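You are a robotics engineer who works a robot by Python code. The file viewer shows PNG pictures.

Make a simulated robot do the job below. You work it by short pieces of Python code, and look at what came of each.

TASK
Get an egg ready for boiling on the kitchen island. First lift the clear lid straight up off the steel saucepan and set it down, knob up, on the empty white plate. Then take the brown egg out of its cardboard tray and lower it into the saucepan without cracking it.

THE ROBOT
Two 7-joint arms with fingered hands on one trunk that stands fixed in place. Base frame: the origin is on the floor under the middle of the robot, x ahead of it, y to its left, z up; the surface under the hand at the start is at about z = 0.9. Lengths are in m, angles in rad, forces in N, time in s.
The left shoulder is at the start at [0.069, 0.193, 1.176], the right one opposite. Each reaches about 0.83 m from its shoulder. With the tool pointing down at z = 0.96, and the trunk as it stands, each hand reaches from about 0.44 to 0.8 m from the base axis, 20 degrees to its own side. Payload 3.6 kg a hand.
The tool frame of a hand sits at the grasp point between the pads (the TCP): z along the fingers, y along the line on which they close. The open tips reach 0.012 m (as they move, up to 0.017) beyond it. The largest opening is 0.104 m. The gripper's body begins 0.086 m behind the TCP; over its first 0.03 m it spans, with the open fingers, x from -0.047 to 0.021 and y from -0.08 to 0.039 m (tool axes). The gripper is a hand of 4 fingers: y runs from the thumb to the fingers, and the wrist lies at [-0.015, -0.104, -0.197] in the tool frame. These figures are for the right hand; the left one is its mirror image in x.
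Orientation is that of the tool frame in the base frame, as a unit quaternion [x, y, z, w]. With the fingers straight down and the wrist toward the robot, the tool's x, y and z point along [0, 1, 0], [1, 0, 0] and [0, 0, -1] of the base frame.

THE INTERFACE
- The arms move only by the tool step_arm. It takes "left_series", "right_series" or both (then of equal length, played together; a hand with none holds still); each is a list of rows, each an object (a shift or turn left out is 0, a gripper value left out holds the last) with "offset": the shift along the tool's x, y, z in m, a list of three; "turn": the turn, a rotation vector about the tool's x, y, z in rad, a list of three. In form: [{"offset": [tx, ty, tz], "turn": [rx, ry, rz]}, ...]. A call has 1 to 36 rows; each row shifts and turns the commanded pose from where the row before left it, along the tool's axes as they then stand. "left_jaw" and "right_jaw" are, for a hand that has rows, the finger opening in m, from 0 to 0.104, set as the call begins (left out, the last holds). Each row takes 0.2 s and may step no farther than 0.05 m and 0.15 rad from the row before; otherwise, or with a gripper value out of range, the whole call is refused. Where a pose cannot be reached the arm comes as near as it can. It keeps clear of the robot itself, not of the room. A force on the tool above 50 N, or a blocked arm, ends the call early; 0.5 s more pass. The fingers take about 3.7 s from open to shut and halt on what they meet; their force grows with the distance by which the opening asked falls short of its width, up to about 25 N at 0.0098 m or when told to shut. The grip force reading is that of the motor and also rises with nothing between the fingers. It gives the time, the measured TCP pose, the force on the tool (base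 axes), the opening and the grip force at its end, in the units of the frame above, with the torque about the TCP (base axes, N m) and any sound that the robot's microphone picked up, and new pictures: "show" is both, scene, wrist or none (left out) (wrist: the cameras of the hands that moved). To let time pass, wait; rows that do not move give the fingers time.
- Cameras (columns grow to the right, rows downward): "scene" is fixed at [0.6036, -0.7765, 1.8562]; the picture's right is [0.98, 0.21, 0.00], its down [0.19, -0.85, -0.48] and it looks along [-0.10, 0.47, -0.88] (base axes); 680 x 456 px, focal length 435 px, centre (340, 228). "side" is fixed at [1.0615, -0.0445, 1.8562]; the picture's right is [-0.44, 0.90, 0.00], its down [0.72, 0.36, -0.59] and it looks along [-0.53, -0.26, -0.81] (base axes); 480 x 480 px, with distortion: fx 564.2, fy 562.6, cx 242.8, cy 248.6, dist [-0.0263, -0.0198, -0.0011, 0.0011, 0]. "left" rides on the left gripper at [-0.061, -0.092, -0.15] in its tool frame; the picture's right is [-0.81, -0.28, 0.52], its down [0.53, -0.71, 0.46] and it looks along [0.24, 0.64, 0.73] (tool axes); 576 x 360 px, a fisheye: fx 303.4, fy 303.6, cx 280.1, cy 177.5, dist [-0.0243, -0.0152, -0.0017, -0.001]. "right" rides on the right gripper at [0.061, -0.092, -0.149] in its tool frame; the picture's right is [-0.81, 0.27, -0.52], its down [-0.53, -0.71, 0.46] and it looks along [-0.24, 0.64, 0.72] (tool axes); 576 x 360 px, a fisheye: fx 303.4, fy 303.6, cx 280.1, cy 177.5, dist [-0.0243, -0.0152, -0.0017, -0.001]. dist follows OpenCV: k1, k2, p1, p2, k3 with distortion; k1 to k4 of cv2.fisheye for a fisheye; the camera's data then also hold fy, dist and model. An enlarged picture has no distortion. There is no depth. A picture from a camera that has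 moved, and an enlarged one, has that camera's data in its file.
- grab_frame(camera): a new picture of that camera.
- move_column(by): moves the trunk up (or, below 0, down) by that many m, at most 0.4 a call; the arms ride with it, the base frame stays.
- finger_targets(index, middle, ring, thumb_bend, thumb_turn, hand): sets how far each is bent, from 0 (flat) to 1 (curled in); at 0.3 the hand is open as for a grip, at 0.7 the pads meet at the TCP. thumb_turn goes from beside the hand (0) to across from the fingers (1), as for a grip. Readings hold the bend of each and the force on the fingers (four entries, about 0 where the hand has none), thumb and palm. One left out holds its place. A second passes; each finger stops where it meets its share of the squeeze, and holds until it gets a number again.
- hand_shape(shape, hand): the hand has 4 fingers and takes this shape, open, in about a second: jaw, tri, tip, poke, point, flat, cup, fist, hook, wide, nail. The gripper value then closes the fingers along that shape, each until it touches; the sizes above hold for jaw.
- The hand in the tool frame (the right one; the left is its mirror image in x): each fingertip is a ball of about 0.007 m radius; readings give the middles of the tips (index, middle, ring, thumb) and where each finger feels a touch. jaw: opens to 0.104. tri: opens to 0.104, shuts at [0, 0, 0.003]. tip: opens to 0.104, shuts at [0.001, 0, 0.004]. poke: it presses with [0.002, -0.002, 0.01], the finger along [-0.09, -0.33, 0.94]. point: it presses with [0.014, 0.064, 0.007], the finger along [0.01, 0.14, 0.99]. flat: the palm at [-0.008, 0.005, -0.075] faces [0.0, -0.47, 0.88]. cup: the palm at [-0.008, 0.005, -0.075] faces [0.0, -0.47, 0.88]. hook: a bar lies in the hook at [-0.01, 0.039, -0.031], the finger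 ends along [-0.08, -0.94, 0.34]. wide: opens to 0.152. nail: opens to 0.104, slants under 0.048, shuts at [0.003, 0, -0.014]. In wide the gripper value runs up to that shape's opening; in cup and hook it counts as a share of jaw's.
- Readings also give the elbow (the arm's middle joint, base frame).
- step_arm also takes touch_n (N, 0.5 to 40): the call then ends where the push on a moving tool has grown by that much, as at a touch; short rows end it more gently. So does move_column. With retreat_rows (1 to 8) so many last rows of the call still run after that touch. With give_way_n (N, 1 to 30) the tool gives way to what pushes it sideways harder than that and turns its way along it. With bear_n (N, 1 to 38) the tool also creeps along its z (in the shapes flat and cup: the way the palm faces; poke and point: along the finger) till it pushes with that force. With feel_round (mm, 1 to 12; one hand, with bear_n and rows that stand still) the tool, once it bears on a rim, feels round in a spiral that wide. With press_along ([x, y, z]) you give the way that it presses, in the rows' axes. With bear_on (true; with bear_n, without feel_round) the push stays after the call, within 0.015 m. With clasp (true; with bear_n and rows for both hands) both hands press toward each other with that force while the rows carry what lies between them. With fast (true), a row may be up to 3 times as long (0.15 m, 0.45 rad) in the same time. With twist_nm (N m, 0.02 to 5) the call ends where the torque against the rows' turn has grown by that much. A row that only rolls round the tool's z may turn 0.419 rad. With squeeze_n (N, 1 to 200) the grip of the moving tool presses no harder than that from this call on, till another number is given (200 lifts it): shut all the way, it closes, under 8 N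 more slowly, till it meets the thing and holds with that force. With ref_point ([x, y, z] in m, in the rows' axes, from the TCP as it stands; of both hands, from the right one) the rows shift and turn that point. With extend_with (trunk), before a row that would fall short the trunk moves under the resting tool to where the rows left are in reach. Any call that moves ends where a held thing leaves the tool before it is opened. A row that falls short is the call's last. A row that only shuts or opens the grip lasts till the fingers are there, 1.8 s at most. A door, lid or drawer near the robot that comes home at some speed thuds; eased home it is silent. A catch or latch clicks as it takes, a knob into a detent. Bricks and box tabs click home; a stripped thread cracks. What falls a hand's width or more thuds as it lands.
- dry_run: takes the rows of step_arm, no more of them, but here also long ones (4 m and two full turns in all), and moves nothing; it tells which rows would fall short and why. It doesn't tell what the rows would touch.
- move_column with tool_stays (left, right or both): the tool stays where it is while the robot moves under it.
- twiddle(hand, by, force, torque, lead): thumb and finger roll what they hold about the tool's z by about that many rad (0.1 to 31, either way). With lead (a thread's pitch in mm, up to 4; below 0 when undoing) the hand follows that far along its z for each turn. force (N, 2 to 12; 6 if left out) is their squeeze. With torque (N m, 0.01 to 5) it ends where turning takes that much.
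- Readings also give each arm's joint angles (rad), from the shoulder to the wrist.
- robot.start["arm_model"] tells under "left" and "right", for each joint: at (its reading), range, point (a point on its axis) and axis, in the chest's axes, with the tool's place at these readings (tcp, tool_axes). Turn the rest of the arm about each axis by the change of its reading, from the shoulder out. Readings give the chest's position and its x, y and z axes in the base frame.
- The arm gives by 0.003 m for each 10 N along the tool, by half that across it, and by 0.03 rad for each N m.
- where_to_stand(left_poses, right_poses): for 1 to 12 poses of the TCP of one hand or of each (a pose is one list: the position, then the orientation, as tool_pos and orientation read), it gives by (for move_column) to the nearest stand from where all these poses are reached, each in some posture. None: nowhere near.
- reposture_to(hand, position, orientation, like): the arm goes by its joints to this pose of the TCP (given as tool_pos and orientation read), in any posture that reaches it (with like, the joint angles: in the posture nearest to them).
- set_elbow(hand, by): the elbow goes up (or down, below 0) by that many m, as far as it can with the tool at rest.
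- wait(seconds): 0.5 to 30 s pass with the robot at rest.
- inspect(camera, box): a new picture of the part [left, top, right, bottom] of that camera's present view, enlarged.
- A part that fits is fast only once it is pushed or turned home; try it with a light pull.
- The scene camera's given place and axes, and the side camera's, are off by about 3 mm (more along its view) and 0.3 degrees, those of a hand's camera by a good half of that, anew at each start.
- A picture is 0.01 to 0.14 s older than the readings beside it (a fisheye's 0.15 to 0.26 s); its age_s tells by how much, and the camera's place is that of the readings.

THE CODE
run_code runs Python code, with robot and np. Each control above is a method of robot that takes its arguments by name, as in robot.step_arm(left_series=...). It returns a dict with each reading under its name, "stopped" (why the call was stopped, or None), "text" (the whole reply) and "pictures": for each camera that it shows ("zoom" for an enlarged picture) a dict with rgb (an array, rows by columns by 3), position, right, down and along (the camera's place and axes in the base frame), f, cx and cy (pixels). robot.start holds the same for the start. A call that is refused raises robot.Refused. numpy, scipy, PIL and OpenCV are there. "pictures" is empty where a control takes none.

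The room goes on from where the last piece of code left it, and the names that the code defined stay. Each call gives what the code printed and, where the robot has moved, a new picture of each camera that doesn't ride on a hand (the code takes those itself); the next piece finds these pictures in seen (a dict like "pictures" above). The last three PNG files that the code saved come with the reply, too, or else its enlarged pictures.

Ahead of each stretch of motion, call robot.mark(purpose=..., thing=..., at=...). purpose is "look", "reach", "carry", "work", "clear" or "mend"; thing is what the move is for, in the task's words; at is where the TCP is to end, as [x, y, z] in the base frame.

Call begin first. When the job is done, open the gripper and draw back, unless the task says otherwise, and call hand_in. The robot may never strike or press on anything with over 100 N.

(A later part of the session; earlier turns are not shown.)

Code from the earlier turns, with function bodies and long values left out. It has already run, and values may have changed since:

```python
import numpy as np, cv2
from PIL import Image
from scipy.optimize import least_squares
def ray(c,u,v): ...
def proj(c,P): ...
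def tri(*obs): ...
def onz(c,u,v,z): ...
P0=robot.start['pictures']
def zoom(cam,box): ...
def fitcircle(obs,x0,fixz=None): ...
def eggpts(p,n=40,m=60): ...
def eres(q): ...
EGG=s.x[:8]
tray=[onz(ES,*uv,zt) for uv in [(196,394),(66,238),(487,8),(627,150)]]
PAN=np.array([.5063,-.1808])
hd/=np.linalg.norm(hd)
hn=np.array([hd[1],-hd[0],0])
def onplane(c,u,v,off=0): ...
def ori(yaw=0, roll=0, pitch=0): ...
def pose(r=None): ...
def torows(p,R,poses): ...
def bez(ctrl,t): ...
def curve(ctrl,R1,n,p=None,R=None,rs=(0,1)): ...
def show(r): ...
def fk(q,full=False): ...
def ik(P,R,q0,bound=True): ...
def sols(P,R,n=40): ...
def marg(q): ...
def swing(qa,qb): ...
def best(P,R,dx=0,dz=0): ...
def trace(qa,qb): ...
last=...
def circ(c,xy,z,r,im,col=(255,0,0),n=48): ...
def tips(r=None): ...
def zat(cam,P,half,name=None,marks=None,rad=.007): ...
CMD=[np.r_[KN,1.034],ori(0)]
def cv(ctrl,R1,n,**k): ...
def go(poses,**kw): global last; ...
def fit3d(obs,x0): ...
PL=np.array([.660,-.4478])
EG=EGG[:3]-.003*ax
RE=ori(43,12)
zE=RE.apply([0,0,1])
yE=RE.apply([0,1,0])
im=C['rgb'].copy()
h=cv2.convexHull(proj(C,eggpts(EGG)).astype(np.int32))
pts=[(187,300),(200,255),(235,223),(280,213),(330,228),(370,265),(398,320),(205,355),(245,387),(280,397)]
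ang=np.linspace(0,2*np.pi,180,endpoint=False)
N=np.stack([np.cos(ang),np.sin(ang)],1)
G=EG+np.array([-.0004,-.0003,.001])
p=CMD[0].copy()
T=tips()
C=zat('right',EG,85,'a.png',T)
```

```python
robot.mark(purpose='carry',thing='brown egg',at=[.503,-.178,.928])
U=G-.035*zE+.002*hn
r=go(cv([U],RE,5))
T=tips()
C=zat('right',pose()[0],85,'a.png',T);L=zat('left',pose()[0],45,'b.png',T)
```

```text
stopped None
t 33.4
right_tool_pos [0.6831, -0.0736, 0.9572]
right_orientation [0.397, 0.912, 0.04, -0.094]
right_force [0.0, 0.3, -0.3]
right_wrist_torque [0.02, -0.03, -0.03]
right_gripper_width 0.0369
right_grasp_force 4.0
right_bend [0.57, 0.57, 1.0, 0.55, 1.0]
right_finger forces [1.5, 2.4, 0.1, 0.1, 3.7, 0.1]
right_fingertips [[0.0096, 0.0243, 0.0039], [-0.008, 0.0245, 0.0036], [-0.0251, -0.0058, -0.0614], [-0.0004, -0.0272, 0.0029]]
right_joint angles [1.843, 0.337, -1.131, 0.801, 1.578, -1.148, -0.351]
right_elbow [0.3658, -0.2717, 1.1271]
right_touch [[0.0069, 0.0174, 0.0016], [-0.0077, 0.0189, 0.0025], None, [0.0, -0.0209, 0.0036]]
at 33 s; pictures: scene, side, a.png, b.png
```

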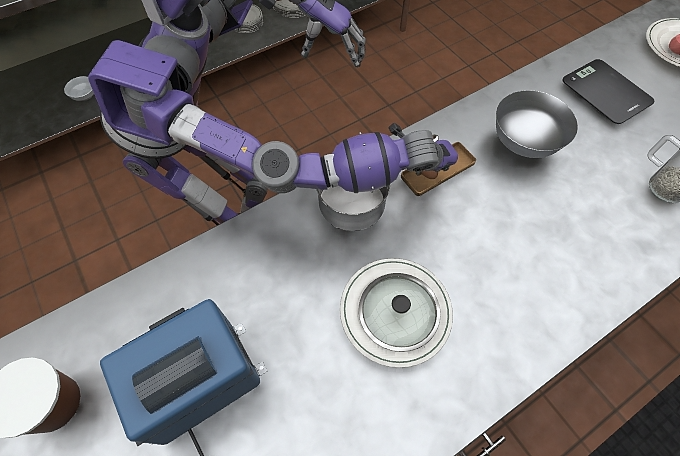

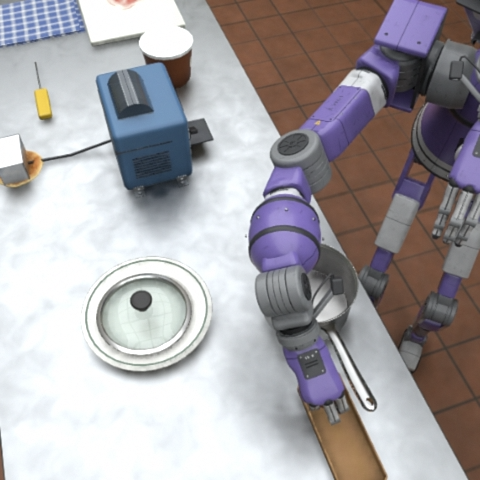

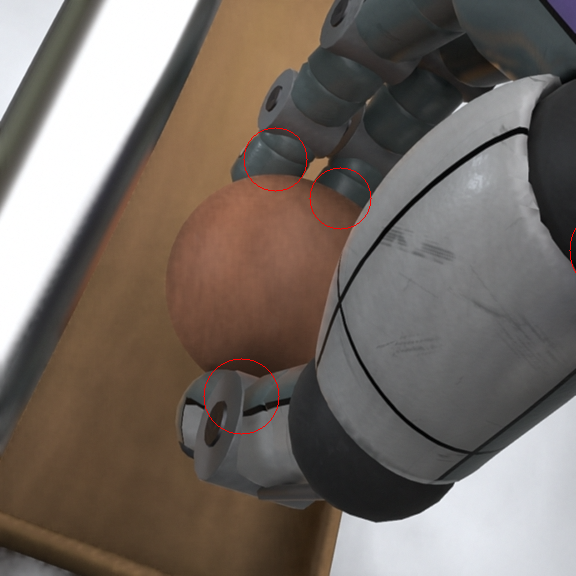

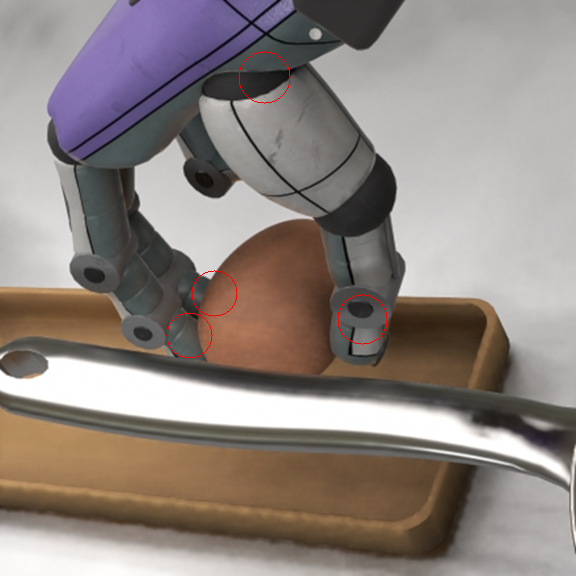

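```python
S0,D0=P0['scene'],P0['side']
print('toaster corners',tri((S0,210,300),(D0,186,125)),tri((S0,256,378),(D0,113,138)),tri((S0,100,362),(D0,162,65)))
q=np.array(last['right_joint angles'])
PANC=np.array([.507,-.1812,0])
for yaw in (43,25,10,0):
    Rp=ori(yaw,12); q=np.array(last['right_joint angles'])
    tp=PANC+.015*ori(yaw).apply([1,0,0])-.004*ori(yaw).apply([0,1,0])
    ps=cv([U-.13*zE,np.r_[tp[:2]+[.03,0],1.10],np.r_[tp[:2],1.09],np.r_[tp[:2],1.02]],Rp,20,rs=(.25,.85))+[(np.r_[tp[:2],z],Rp) for z in (.99,.96,.928)]
    for P,R in ps: q,e=ik(P,R,q)
    print(yaw,tp,np.round(q,2),e,'elbow',fk(q,True)[2][3],'wrist',fk(q,True)[2][5])
```

```text
toaster corners (array([ 0.2977, -0.552 ,  1.0533]), [0.0005, 0.0005]) (array([ 0.4194, -0.6653,  1.0627]), [0.0126, 0.0126]) (array([ 0.1443, -0.7044,  1.0538]), [0.0008, 0.0008])
43 [ 0.4938 -0.173   0.    ] [ 1.55  1.09 -1.12  1.88  1.56 -0.99 -0.  ] 5.033427288993529e-06 elbow [ 0.223  -0.457   1.1061] wrist [ 0.4554 -0.2849  1.1178]
25 [ 0.497  -0.1693  0.    ] [ 1.58  1.13 -1.19  2.02  1.25 -0.94  0.53] 6.678646097778951e-06 elbow [ 0.2158 -0.4629  1.1134] wrist [ 0.4259 -0.2639  1.1178]
10 [ 0.5005 -0.1671  0.    ] [ 1.6   1.11 -1.24  2.11  0.99 -1.03  0.96] 8.217686639675312e-06 elbow [ 0.22   -0.4607  1.1141] wrist [ 0.4072 -0.2401  1.1178]
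0 [ 0.503  -0.1662  0.    ] [ 1.62  1.08 -1.27  2.16  0.86 -1.14  1.21] 8.434318699293578e-06 elbow [ 0.228  -0.4557  1.1128] wrist [ 0.3985 -0.2219  1.1178]
at 33 s; pictures: none, as the robot has not moved
```

```python
yaw=30;RP=ori(yaw,12)
TP=(PANC+.014*ori(yaw).apply([1,0,0])-.003*ori(yaw).apply([0,1,0]))[:2]
ps=cv([U-.13*zE,np.r_[TP+[.05,0],1.09],np.r_[TP,1.10],np.r_[TP,1.06],np.r_[TP,.995]],RP,20,rs=(.3,.8))
for P,R in ps: print(np.round(P,3),'a,b',np.round([(P[:2]-PAN)@hd,(P[:2]-PAN)@hn[:2]],3))
d=robot.dry_run(right_series=torows(*CMD,ps+[(np.r_[TP,.925],RP)]))['text'];print(d)
ok=all(P[2]>1.04 for P,R in ps if .04<np.linalg.norm(P[:2]-PAN)<.15)
print(ok)
if ok and d.startswith('every'):
    robot.mark(purpose='carry',thing='brown egg',at=[float(TP[0]),float(TP[1]),.926])
    r=go(ps)
    A=zat('side',np.r_[PAN,1.0],75,'a.png');L=zat('left',np.r_[PAN,.99],80,'b.png');C=zat('right',pose()[0],150,'c.png')
```

```text
[ 0.682 -0.075  0.961] a,b [0.199 0.048]
[ 0.682 -0.076  0.967] a,b [0.199 0.049]
[ 0.683 -0.078  0.977] a,b [0.198 0.051]
[ 0.682 -0.082  0.991] a,b [0.194 0.053]
[ 0.678 -0.087  1.007] a,b [0.188 0.054]
[ 0.67  -0.094  1.024] a,b [0.177 0.054]
[ 0.657 -0.104  1.04 ] a,b [0.161 0.051]
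[ 0.64  -0.114  1.054] a,b [0.142 0.047]
[ 0.619 -0.126  1.066] a,b [0.119 0.04 ]
[ 0.597 -0.137  1.074] a,b [0.095 0.032]
[ 0.573 -0.147  1.079] a,b [0.071 0.023]
[ 0.549 -0.156  1.081] a,b [0.047 0.012]
[ 0.526 -0.164  1.076] a,b [0.026 0.002]
[ 0.508 -0.169  1.063] a,b [ 0.01  -0.007]
[ 0.5   -0.17   1.045] a,b [ 0.003 -0.012]
[ 0.498 -0.171  1.027] a,b [ 0.001 -0.013]
[ 0.498 -0.171  1.014] a,b [ 0.001 -0.013]
[ 0.497 -0.171  1.003] a,b [ 0.001 -0.014]
[ 0.497 -0.171  0.997] a,b [ 0.001 -0.014]
[ 0.497 -0.171  0.995] a,b [ 0.001 -0.014]
every row is in reach
right fingertips at the last pose, as now bent (base frame): [[0.514, -0.151, 0.922], [0.523, -0.165, 0.919], [0.511, -0.206, 0.98], [0.474, -0.184, 0.922]]
True
stopped None
t 37.7
right_tool_pos [0.4977, -0.1713, 0.9935]
right_orientation [0.497, 0.861, 0.052, -0.094]
right_force [-0.2, -0.3, 0.2]
right_wrist_torque [-0.01, 0.0, -0.01]
right_gripper_width 0.0367
right_grasp_force 4.5
right_bend [0.57, 0.57, 1.0, 0.55, 1.0]
right_finger forces [1.4, 2.3, 0.0, 0.0, 3.7, 0.0]
right_fingertips [[0.0096, 0.0243, 0.0039], [-0.008, 0.0245, 0.0036], [-0.0251, -0.0058, -0.0614], [-0.0004, -0.0272, 0.0029]]
right_joint angles [1.688, 1.115, -1.1, 1.991, 1.459, -1.091, 0.384]
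right_elbow [0.2214, -0.4602, 1.1292]
right_touch [[0.0072, 0.018, 0.0019], [-0.0067, 0.0198, 0.003], None, [-0.0005, -0.0207, 0.0031]]
at 38 s; pictures: scene, side, a.png, b.png, c.png
```

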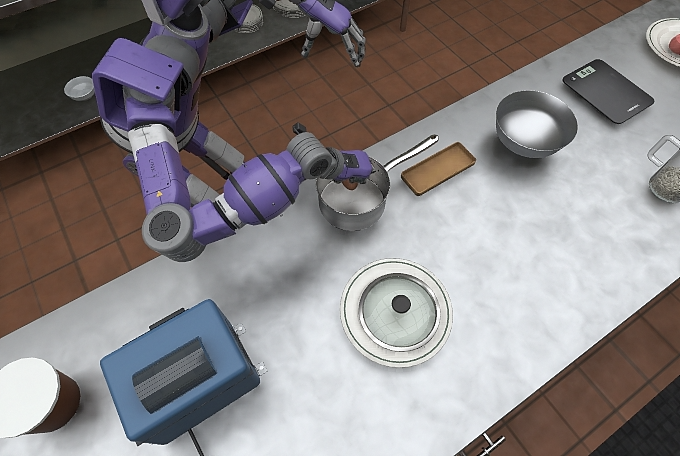

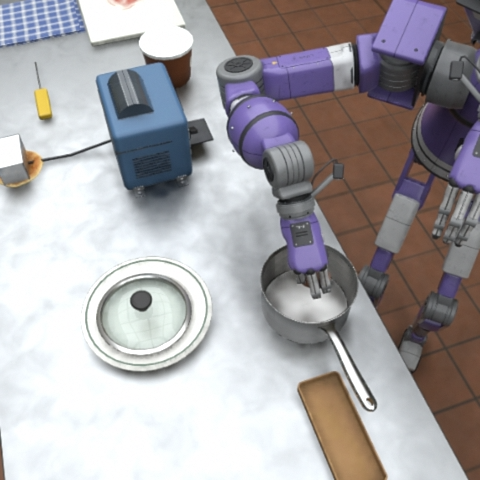

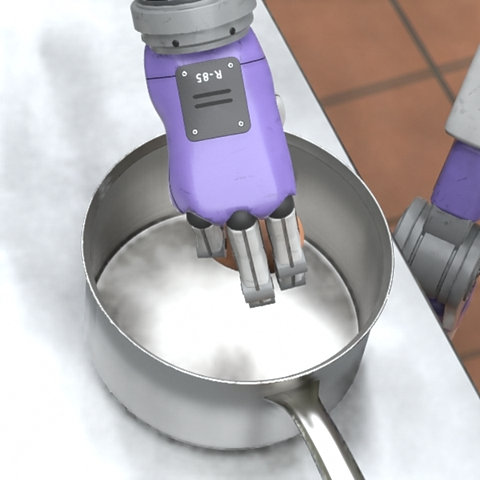

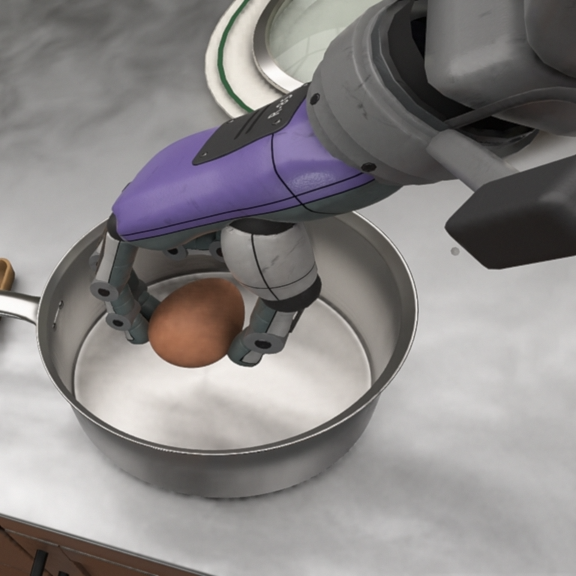

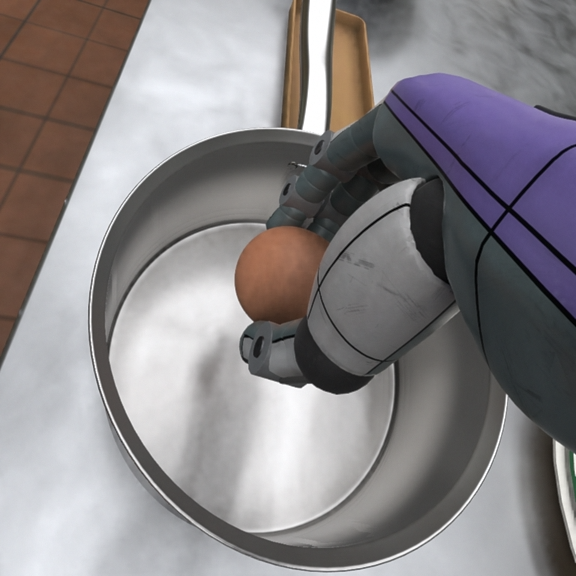

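```python
robot.mark(purpose='carry',thing='brown egg',at=[float(TP[0]),float(TP[1]),.926])
zs=list(np.arange(.990,.9399,-.005))+[.937]+list(np.arange(.935,.9215,-.0012))
r=go([(np.r_[TP,z],RP) for z in zs],touch_n=1.5)
print(np.round(zs,4))
A=zat('side',np.r_[PAN,.96],70,'a.png');L=zat('left',np.r_[PAN,.96],70,'b.png');C=zat('right',pose()[0],85,'c.png',tips())
```

```text
stopped stopped in row 24 (right hand): the force on the tool changed by as much as was asked; the commanded pose now lies on the row's line, as far along as the tool got
t 43.1
right_tool_pos [0.4956, -0.1704, 0.9228]
right_orientation [0.497, 0.861, 0.052, -0.094]
right_force [-0.2, 0.4, 0.9]
right_wrist_torque [0.0, 0.0, -0.01]
right_gripper_width 0.0367
right_grasp_force 4.0
right_bend [0.57, 0.57, 1.0, 0.55, 1.0]
right_finger forces [1.4, 2.3, 0.0, 0.0, 3.9, 0.0]
right_fingertips [[0.0088, 0.0229, 0.004], [-0.0088, 0.0241, 0.0043], [-0.0251, -0.0058, -0.0614], [-0.0004, -0.0272, 0.0029]]
right_joint angles [1.581, 1.115, -1.192, 1.976, 1.349, -0.932, 0.372]
right_elbow [0.2186, -0.4622, 1.1102]
right_touch [[0.007, 0.0184, 0.0022], [-0.0073, 0.0195, 0.0019], None, [0.0006, -0.0211, 0.0016]]
[0.99   0.985  0.98   0.975  0.97   0.965  0.96   0.955  0.95   0.945
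 0.94   0.937  0.935  0.9338 0.9326 0.9314 0.9302 0.929  0.9278 0.9266
 0.9254 0.9242 0.923  0.9218]
at 43 s; pictures: scene, side, a.png, b.png, c.png
```

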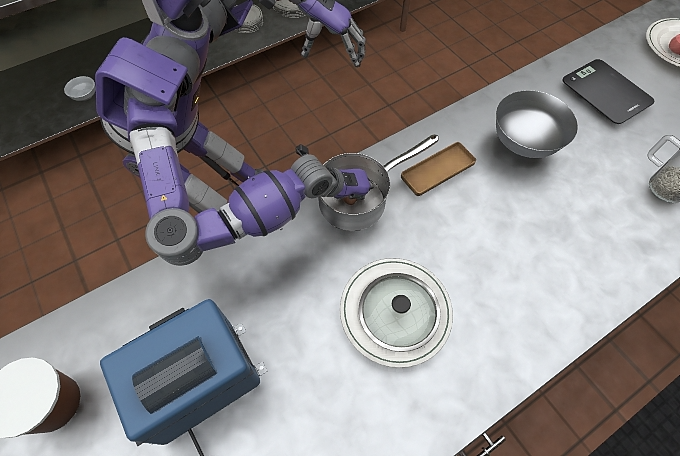

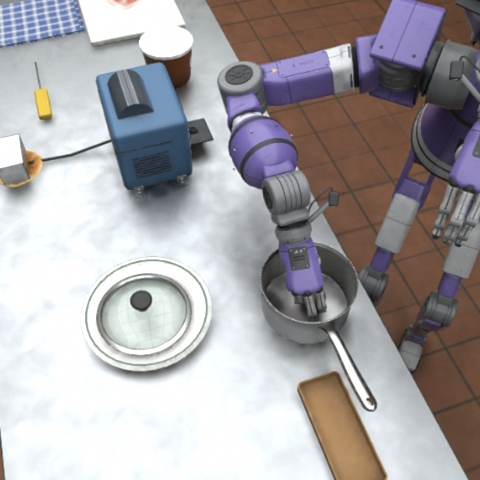

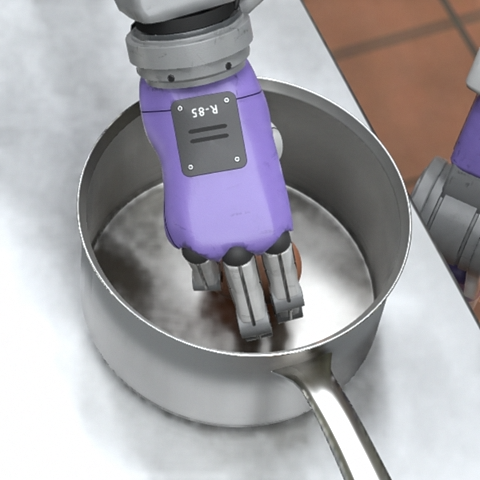

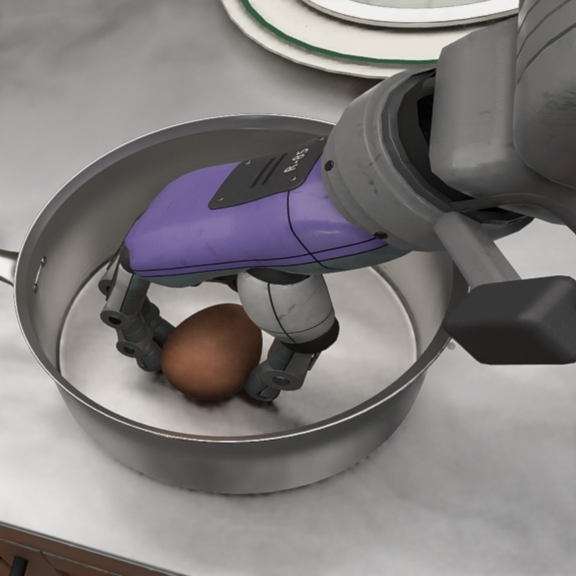

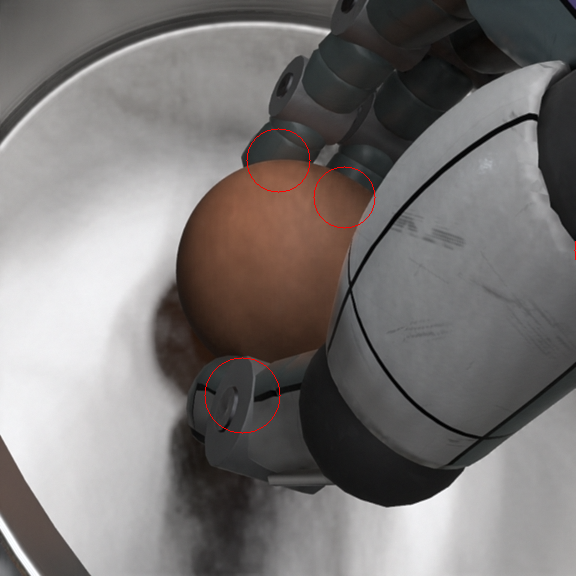

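```python
p=CMD[0].copy();R=CMD[1]
END=np.array([.43,-.27,1.16])
robot.mark(purpose='clear',thing='brown egg',at=END.tolist())
r=go([(p,R)]*3,right_jaw=.058)
ps=cv([p+[0,0,.14],p+[0,0,.17],p+[0,0,.2],END],ori(15,0),14,rs=(.45,1))
d=robot.dry_run(right_series=torows(*CMD,ps))['text'];print(d)
if r['right_gripper_width']>.053 and d.startswith('every'):
    r=go(ps)
    A=zat('side',np.r_[PAN,.95],62,'a.png');L=zat('scene',np.r_[PAN,.95],48,'b.png');C=zat('side',np.r_[PL,.92],80,'c.png')
```

```text
stopped None
t 44.8
right_tool_pos [0.4958, -0.1704, 0.9227]
right_orientation [0.497, 0.861, 0.052, -0.094]
right_force [-0.1, 0.5, 0.2]
right_wrist_torque [-0.01, -0.02, -0.01]
right_gripper_width 0.0574
right_grasp_force 0.0
right_bend [0.48, 0.48, 0.95, 0.48, 1.0]
right_finger forces [0.0, 0.1, 0.0, 0.0, 0.0, 0.0]
right_fingertips [[0.0097, 0.0359, 0.0036], [-0.0089, 0.0358, 0.0041], [-0.0252, -0.007, -0.0562], [0.0, -0.0376, 0.003]]
right_joint angles [1.581, 1.115, -1.192, 1.976, 1.349, -0.932, 0.372]
right_elbow [0.2186, -0.4622, 1.1102]
every row is in reach
right fingertips at the last pose, as now bent (base frame): [[0.463, -0.251, 1.158], [0.468, -0.268, 1.158], [0.43, -0.294, 1.218], [0.395, -0.278, 1.158]]
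stopped None
t 48.1
right_tool_pos [0.4314, -0.2677, 1.1601]
right_orientation [0.609, 0.793, -0.001, 0.002]
right_force [-0.5, -0.7, 1.0]
right_wrist_torque [0.0, 0.02, -0.04]
right_gripper_width 0.0576
right_grasp_force 0.1
right_bend [0.48, 0.48, 0.95, 0.48, 1.0]
right_finger forces [0.0, 0.0, 0.0, 0.0, 0.0, 0.0]
right_fingertips [[0.0097, 0.0359, 0.0036], [-0.0089, 0.0358, 0.0041], [-0.0252, -0.007, -0.0562], [0.0, -0.0376, 0.003]]
right_joint angles [2.073, 1.304, -0.915, 2.135, 1.585, -1.599, 0.569]
right_elbow [0.1736, -0.487, 1.1949]
at 48 s; pictures: scene, side, a.png, b.png, c.png
```

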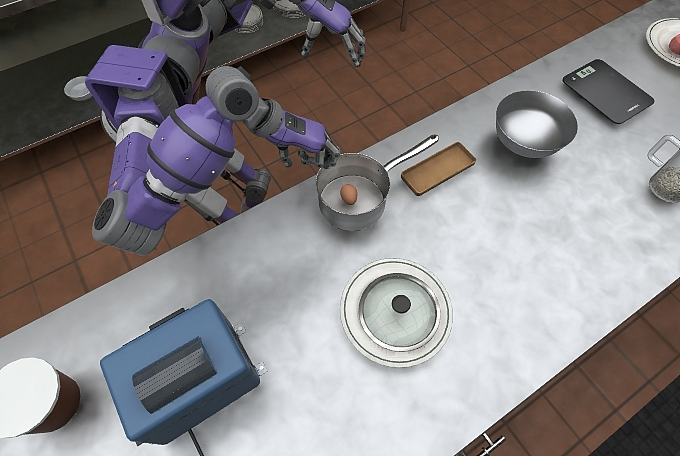

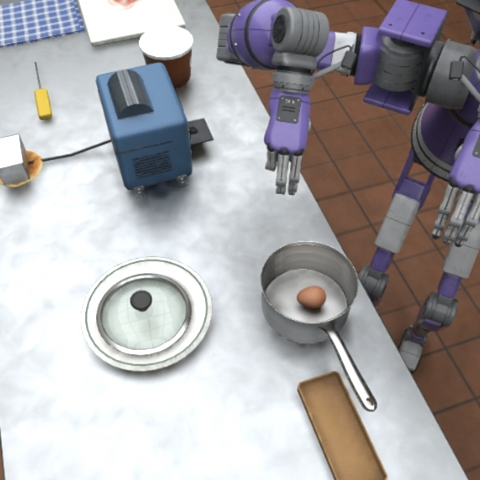

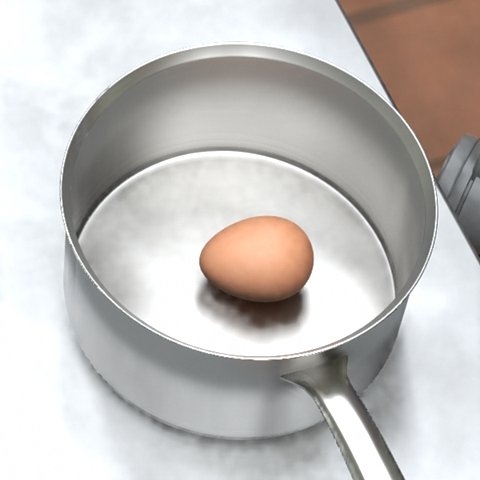

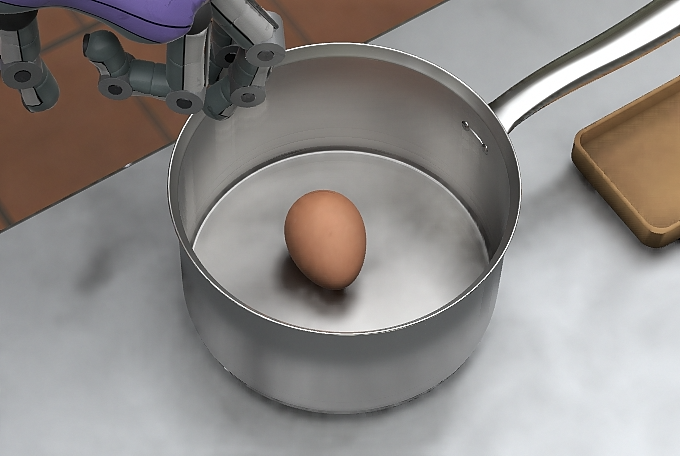

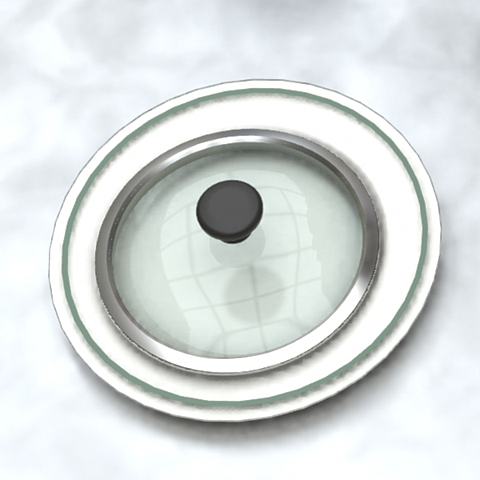

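Request:
hand_in()

```text
Handed in.
```

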